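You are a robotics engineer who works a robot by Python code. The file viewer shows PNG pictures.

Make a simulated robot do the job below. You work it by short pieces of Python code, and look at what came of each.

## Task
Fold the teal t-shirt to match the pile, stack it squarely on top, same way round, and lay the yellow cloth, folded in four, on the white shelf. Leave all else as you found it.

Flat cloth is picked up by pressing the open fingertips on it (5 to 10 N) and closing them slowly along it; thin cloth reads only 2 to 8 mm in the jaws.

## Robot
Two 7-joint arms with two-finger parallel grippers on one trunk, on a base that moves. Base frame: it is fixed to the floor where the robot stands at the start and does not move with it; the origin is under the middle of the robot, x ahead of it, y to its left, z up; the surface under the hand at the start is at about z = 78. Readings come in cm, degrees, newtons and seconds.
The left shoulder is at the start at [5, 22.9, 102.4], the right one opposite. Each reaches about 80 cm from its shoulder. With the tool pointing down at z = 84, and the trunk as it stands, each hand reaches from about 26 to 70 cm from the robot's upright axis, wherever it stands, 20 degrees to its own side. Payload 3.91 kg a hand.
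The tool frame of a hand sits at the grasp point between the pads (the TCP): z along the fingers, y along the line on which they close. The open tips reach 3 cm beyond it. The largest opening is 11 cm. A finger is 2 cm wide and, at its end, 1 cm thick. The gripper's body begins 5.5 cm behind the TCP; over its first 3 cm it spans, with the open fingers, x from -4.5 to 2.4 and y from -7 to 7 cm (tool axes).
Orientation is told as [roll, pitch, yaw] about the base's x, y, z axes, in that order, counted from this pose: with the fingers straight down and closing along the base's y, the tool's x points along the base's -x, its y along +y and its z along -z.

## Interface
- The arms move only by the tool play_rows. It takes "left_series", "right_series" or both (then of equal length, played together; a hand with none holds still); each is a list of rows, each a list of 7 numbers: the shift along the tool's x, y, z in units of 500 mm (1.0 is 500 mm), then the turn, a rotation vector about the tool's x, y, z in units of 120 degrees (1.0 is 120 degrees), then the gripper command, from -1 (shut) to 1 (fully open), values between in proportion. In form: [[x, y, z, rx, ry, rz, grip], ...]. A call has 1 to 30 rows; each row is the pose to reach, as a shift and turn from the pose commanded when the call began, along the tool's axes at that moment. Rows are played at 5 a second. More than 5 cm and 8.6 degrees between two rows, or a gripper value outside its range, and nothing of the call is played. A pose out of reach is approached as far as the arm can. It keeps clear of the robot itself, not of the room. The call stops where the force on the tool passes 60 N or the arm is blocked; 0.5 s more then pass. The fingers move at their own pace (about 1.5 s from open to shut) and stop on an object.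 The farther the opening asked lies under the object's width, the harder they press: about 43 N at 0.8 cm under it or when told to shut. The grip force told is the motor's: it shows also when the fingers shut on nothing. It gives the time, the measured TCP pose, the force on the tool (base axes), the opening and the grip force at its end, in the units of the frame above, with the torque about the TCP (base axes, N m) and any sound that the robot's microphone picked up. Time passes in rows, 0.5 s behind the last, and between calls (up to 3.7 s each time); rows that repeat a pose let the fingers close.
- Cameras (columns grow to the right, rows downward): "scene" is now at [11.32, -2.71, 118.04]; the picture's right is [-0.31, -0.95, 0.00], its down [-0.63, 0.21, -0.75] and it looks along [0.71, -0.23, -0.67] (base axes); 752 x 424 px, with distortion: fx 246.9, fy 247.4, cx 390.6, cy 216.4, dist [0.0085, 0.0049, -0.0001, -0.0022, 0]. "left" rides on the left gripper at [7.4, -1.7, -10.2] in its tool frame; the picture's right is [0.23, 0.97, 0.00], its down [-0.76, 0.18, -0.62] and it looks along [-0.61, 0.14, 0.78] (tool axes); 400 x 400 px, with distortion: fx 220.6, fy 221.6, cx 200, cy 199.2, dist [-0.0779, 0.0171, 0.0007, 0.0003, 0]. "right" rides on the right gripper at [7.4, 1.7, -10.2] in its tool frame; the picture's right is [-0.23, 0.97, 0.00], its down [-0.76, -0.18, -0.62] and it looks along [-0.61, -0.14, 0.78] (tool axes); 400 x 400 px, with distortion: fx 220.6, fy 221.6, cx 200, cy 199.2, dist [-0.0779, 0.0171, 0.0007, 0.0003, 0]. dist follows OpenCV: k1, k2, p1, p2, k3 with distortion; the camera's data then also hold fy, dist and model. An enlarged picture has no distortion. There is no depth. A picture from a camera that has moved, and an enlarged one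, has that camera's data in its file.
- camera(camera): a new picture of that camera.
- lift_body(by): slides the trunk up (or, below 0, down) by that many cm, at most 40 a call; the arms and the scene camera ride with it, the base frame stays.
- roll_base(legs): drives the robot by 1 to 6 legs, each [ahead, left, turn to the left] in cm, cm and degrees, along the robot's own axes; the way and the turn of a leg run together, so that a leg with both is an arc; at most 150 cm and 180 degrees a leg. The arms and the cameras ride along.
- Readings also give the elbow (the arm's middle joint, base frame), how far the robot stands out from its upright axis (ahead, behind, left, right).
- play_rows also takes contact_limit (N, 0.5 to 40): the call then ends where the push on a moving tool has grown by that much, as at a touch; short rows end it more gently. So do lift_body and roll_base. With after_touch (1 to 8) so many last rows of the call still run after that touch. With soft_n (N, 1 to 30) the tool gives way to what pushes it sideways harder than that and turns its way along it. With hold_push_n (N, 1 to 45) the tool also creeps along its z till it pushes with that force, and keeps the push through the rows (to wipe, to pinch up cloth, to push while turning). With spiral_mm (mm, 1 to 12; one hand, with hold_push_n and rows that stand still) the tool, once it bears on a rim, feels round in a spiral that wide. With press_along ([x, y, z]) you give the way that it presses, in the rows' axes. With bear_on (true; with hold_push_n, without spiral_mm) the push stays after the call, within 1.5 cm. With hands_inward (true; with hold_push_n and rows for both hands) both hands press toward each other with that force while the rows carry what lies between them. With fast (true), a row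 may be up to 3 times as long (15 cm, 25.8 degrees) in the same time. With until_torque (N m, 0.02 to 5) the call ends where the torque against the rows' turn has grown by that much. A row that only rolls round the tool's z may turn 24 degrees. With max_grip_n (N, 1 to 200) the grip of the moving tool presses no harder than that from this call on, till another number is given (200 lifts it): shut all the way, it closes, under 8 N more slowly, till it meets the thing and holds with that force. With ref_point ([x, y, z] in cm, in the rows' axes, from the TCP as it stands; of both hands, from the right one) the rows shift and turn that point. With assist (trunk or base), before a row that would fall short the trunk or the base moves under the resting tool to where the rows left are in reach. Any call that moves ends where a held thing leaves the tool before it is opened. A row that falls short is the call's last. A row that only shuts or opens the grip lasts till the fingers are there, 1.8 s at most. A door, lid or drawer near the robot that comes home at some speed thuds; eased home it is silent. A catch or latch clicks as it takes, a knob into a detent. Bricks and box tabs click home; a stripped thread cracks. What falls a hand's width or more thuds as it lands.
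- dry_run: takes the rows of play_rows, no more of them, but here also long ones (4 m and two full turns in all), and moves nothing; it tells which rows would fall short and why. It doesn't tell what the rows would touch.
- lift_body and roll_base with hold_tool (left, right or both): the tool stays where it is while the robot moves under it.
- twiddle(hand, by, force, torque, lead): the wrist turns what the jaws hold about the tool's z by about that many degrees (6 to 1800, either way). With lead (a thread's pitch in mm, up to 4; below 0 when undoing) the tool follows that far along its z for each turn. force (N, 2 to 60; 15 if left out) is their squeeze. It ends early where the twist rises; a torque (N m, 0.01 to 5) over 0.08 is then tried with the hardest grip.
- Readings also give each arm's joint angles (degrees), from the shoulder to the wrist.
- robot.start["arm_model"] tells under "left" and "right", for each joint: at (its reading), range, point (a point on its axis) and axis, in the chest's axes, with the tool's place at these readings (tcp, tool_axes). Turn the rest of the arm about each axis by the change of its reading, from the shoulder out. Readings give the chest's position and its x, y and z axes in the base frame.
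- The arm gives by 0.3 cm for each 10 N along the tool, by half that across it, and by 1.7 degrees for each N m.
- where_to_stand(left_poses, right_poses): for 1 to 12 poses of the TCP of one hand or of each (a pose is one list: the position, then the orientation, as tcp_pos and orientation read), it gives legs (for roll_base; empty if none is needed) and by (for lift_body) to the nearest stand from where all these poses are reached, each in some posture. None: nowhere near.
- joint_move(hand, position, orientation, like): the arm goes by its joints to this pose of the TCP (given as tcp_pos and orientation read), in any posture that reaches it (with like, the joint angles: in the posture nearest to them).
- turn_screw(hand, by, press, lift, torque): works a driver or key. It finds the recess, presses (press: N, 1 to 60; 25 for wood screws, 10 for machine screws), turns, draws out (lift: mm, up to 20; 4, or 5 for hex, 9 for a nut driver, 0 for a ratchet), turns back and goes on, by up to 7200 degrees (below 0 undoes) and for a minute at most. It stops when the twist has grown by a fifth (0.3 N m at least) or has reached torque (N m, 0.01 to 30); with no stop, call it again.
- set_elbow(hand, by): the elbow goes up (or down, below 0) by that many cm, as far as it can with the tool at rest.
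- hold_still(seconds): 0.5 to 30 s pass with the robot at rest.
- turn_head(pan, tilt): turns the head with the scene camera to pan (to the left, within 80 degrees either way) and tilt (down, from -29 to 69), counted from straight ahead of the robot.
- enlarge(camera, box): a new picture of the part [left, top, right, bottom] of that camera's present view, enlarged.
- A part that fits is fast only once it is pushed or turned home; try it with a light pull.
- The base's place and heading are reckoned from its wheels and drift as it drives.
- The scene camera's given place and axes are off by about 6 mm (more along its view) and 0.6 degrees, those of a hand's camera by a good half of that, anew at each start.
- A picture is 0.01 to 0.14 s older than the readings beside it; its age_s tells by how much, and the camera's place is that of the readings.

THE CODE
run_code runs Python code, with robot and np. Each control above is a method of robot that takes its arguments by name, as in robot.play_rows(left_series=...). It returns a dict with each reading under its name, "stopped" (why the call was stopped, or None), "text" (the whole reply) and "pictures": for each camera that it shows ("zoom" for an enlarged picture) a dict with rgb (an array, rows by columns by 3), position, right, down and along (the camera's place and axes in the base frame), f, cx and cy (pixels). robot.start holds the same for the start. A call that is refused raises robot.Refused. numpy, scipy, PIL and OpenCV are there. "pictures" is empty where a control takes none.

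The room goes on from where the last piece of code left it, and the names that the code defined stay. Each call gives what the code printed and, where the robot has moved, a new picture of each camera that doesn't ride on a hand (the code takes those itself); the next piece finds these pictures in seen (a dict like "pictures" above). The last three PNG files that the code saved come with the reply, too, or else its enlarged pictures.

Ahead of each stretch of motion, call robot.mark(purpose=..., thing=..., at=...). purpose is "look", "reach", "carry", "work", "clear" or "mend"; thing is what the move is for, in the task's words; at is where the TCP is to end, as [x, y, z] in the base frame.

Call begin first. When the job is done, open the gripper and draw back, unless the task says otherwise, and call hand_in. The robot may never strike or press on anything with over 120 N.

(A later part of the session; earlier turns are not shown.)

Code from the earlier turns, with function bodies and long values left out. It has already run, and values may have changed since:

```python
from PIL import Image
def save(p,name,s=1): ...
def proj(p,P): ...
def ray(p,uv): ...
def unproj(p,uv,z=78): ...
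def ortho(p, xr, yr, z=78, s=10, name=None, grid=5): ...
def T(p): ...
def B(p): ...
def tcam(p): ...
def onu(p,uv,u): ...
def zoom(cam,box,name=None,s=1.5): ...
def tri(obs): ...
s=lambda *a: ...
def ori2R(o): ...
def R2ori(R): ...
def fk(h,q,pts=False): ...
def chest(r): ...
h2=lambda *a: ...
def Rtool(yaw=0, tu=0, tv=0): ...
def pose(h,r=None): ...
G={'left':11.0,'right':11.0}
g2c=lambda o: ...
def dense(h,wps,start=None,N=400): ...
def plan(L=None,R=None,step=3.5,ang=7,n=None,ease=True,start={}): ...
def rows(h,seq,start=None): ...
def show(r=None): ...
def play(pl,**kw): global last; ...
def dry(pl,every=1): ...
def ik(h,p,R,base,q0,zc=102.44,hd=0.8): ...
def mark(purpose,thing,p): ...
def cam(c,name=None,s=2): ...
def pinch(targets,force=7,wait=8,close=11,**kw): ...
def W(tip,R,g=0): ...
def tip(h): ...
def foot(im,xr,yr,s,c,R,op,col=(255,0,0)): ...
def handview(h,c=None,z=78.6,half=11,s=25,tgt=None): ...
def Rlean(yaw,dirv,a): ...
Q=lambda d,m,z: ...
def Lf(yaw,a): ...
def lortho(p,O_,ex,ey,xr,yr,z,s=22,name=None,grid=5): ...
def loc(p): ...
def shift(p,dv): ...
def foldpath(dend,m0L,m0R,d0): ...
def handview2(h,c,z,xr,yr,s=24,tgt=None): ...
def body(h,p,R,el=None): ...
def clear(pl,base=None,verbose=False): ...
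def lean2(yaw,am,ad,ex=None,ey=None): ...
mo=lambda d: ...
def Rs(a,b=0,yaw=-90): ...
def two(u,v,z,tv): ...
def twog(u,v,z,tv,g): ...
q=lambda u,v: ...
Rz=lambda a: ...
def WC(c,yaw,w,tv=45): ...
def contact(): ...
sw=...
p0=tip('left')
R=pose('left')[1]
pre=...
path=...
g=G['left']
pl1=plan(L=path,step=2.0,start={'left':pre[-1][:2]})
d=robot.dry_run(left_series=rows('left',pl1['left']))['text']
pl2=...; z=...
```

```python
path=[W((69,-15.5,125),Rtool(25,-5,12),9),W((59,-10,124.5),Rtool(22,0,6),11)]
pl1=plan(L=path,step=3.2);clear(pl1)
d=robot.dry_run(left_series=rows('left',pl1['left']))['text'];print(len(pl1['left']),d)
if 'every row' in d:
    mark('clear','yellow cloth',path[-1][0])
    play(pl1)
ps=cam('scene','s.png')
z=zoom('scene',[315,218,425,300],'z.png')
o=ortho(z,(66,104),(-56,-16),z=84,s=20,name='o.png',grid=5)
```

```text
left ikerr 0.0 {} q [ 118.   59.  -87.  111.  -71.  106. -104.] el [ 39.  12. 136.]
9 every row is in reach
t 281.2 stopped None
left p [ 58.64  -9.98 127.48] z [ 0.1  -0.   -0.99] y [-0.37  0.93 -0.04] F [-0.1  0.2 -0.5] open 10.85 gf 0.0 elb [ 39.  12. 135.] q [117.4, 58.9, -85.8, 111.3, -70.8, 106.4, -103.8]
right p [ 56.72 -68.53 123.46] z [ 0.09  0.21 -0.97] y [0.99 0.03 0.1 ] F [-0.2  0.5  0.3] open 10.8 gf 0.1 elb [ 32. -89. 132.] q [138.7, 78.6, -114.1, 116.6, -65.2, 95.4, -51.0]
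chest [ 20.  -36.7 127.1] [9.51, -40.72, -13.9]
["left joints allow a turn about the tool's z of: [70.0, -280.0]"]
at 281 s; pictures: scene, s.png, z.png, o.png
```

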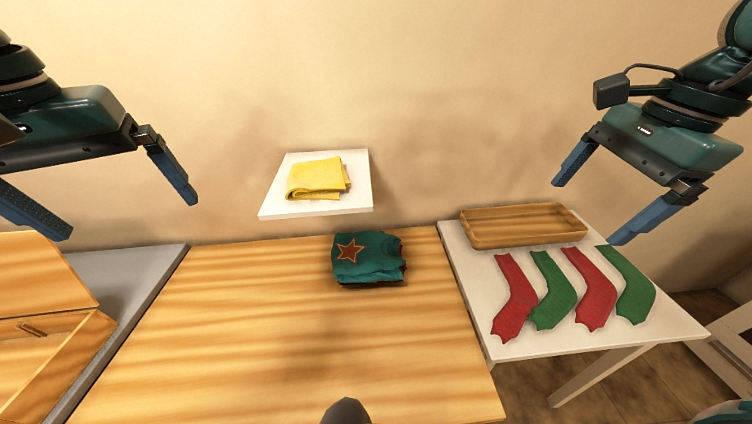

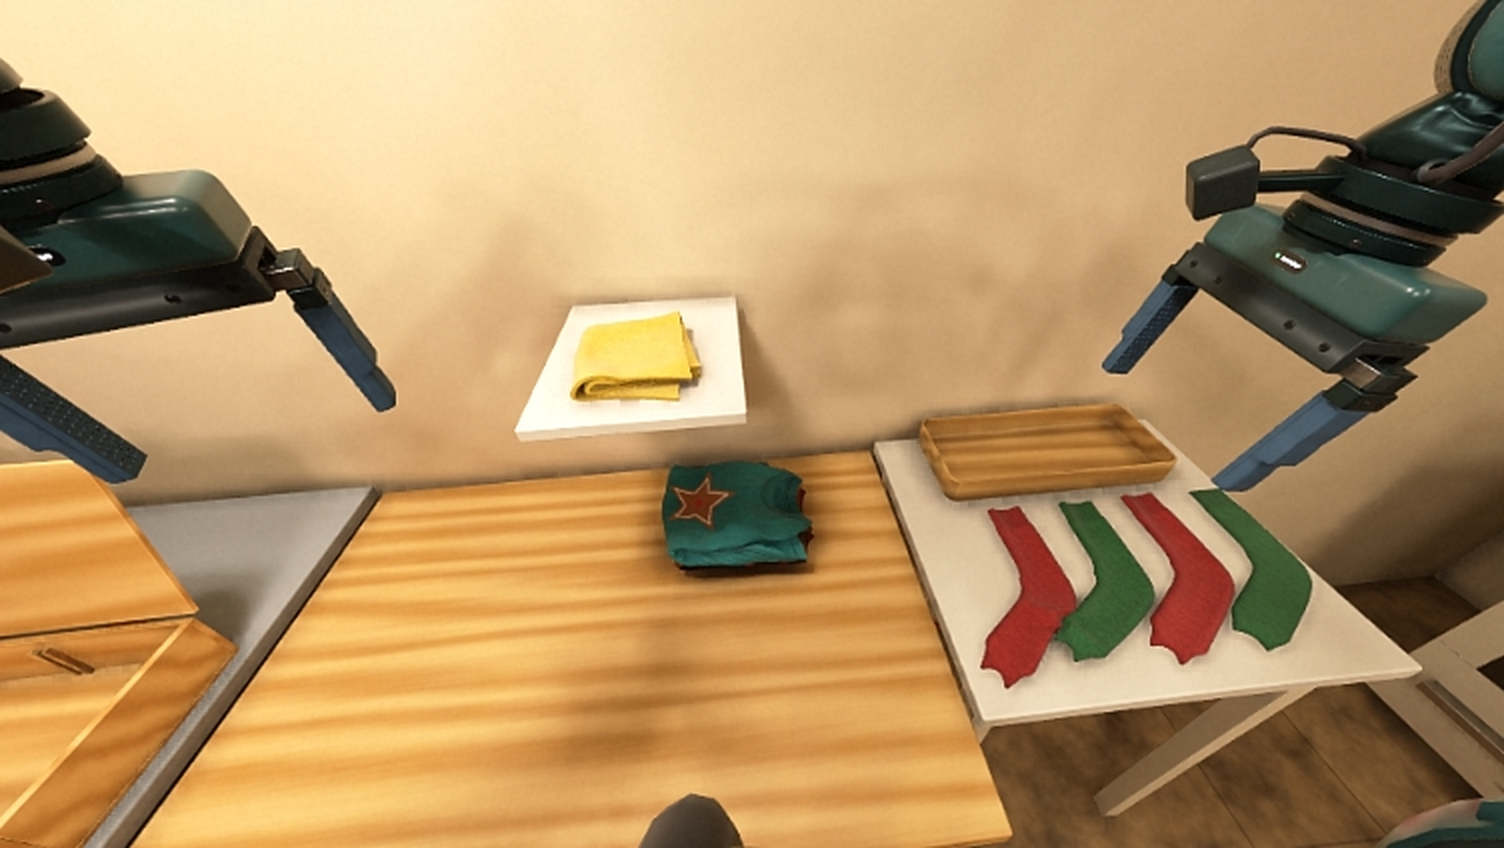

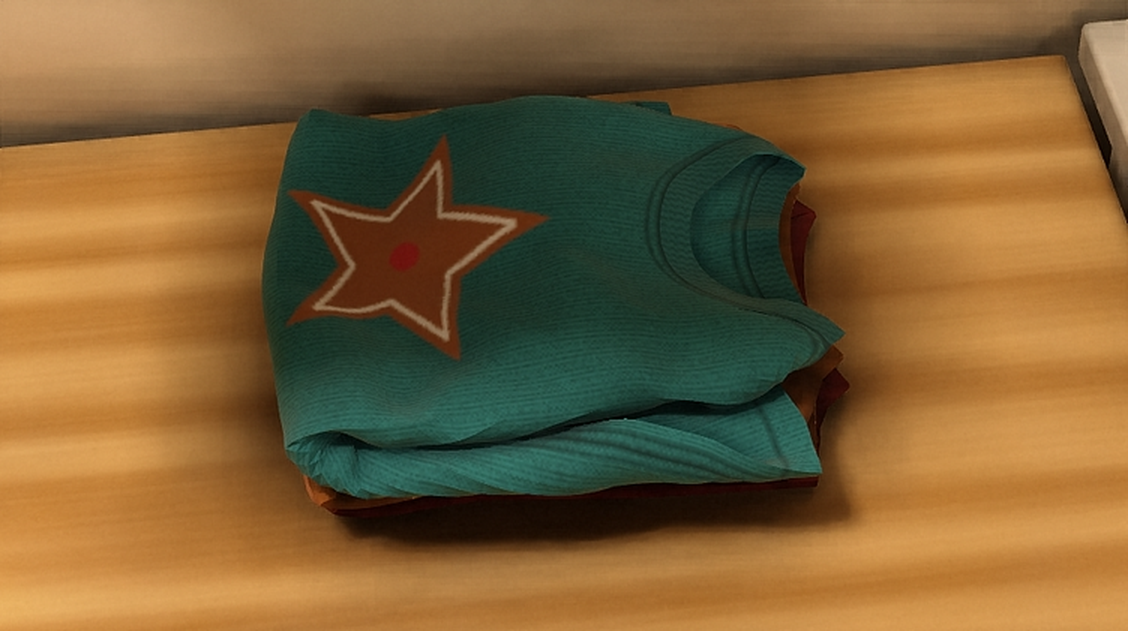

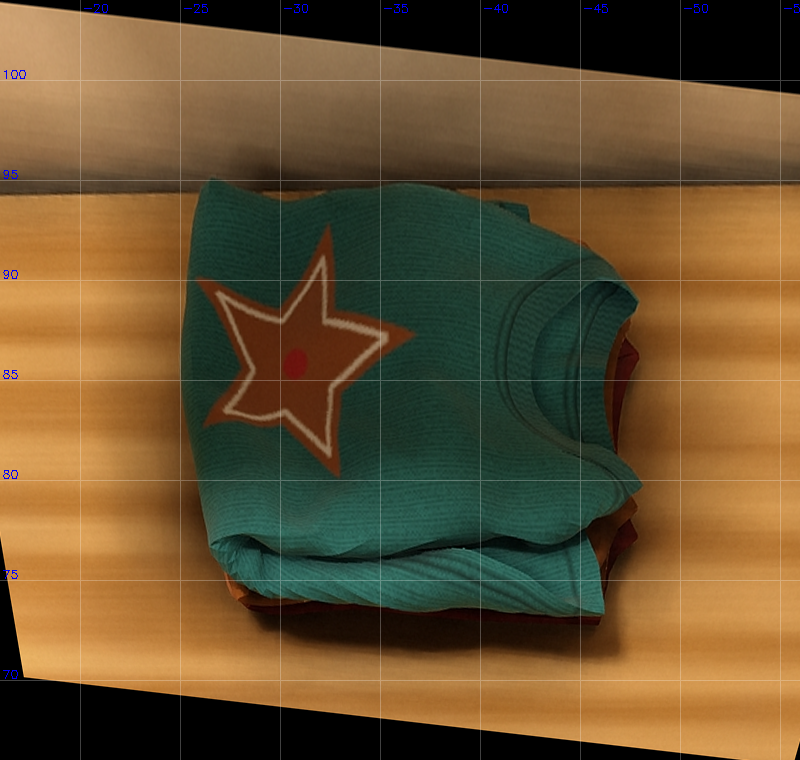

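```python
st=tcam(robot.start['pictures']['scene'])
a=ortho(st,(40,105),(-125,70),z=81,s=6,grid=10);b=ortho(ps,(40,105),(-125,70),z=81,s=6,grid=10)
Image.fromarray(np.vstack([a,b])).save('cmp.png');save(robot.start['pictures']['scene'],'st.png',1.5)
```

```text
at 281 s; pictures: cmp.png, st.png
```

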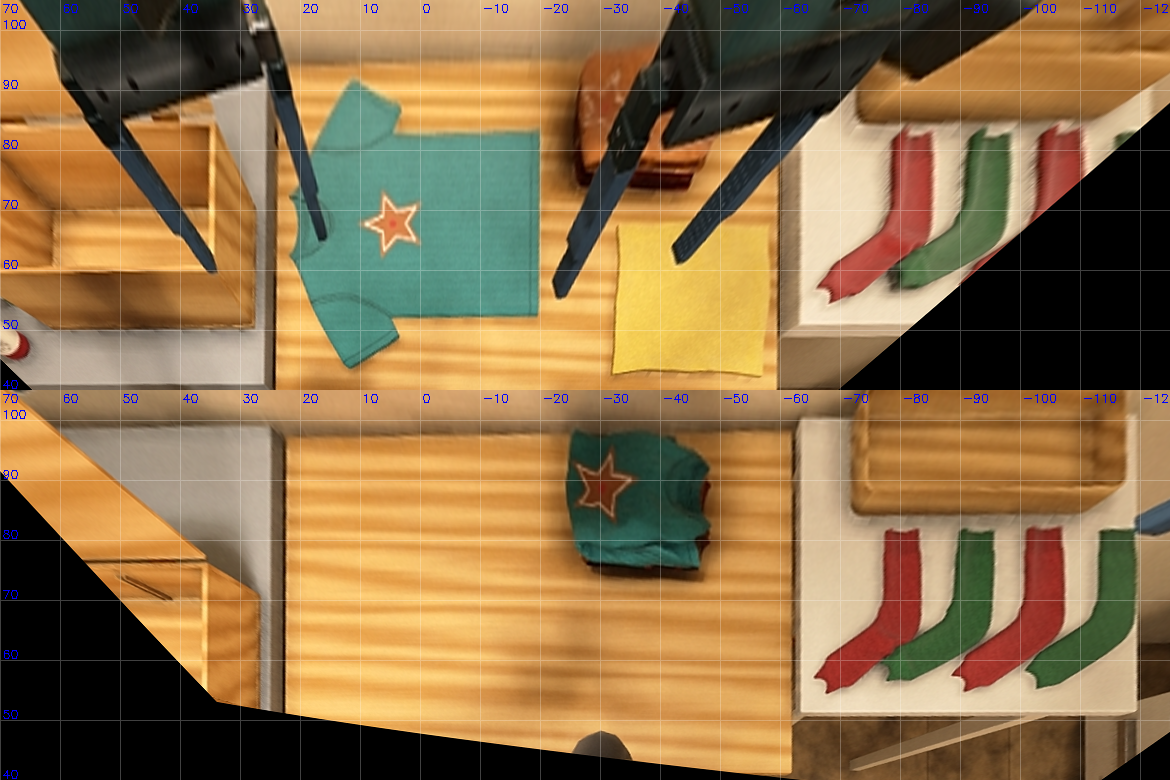

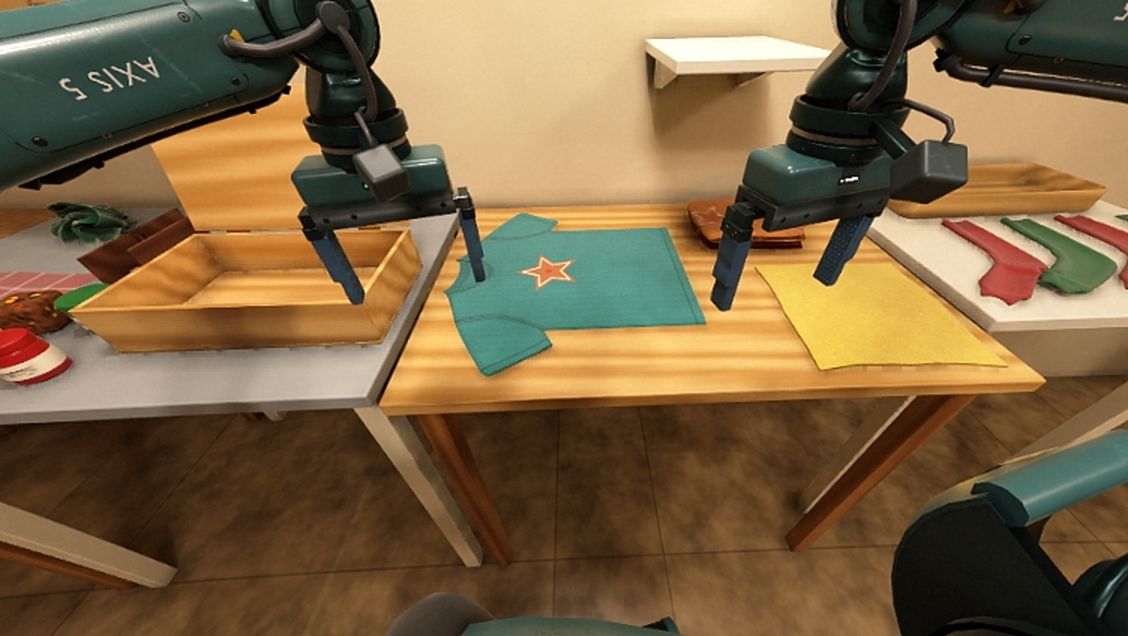

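Request:
hand_in()

```text
Handed in.
```

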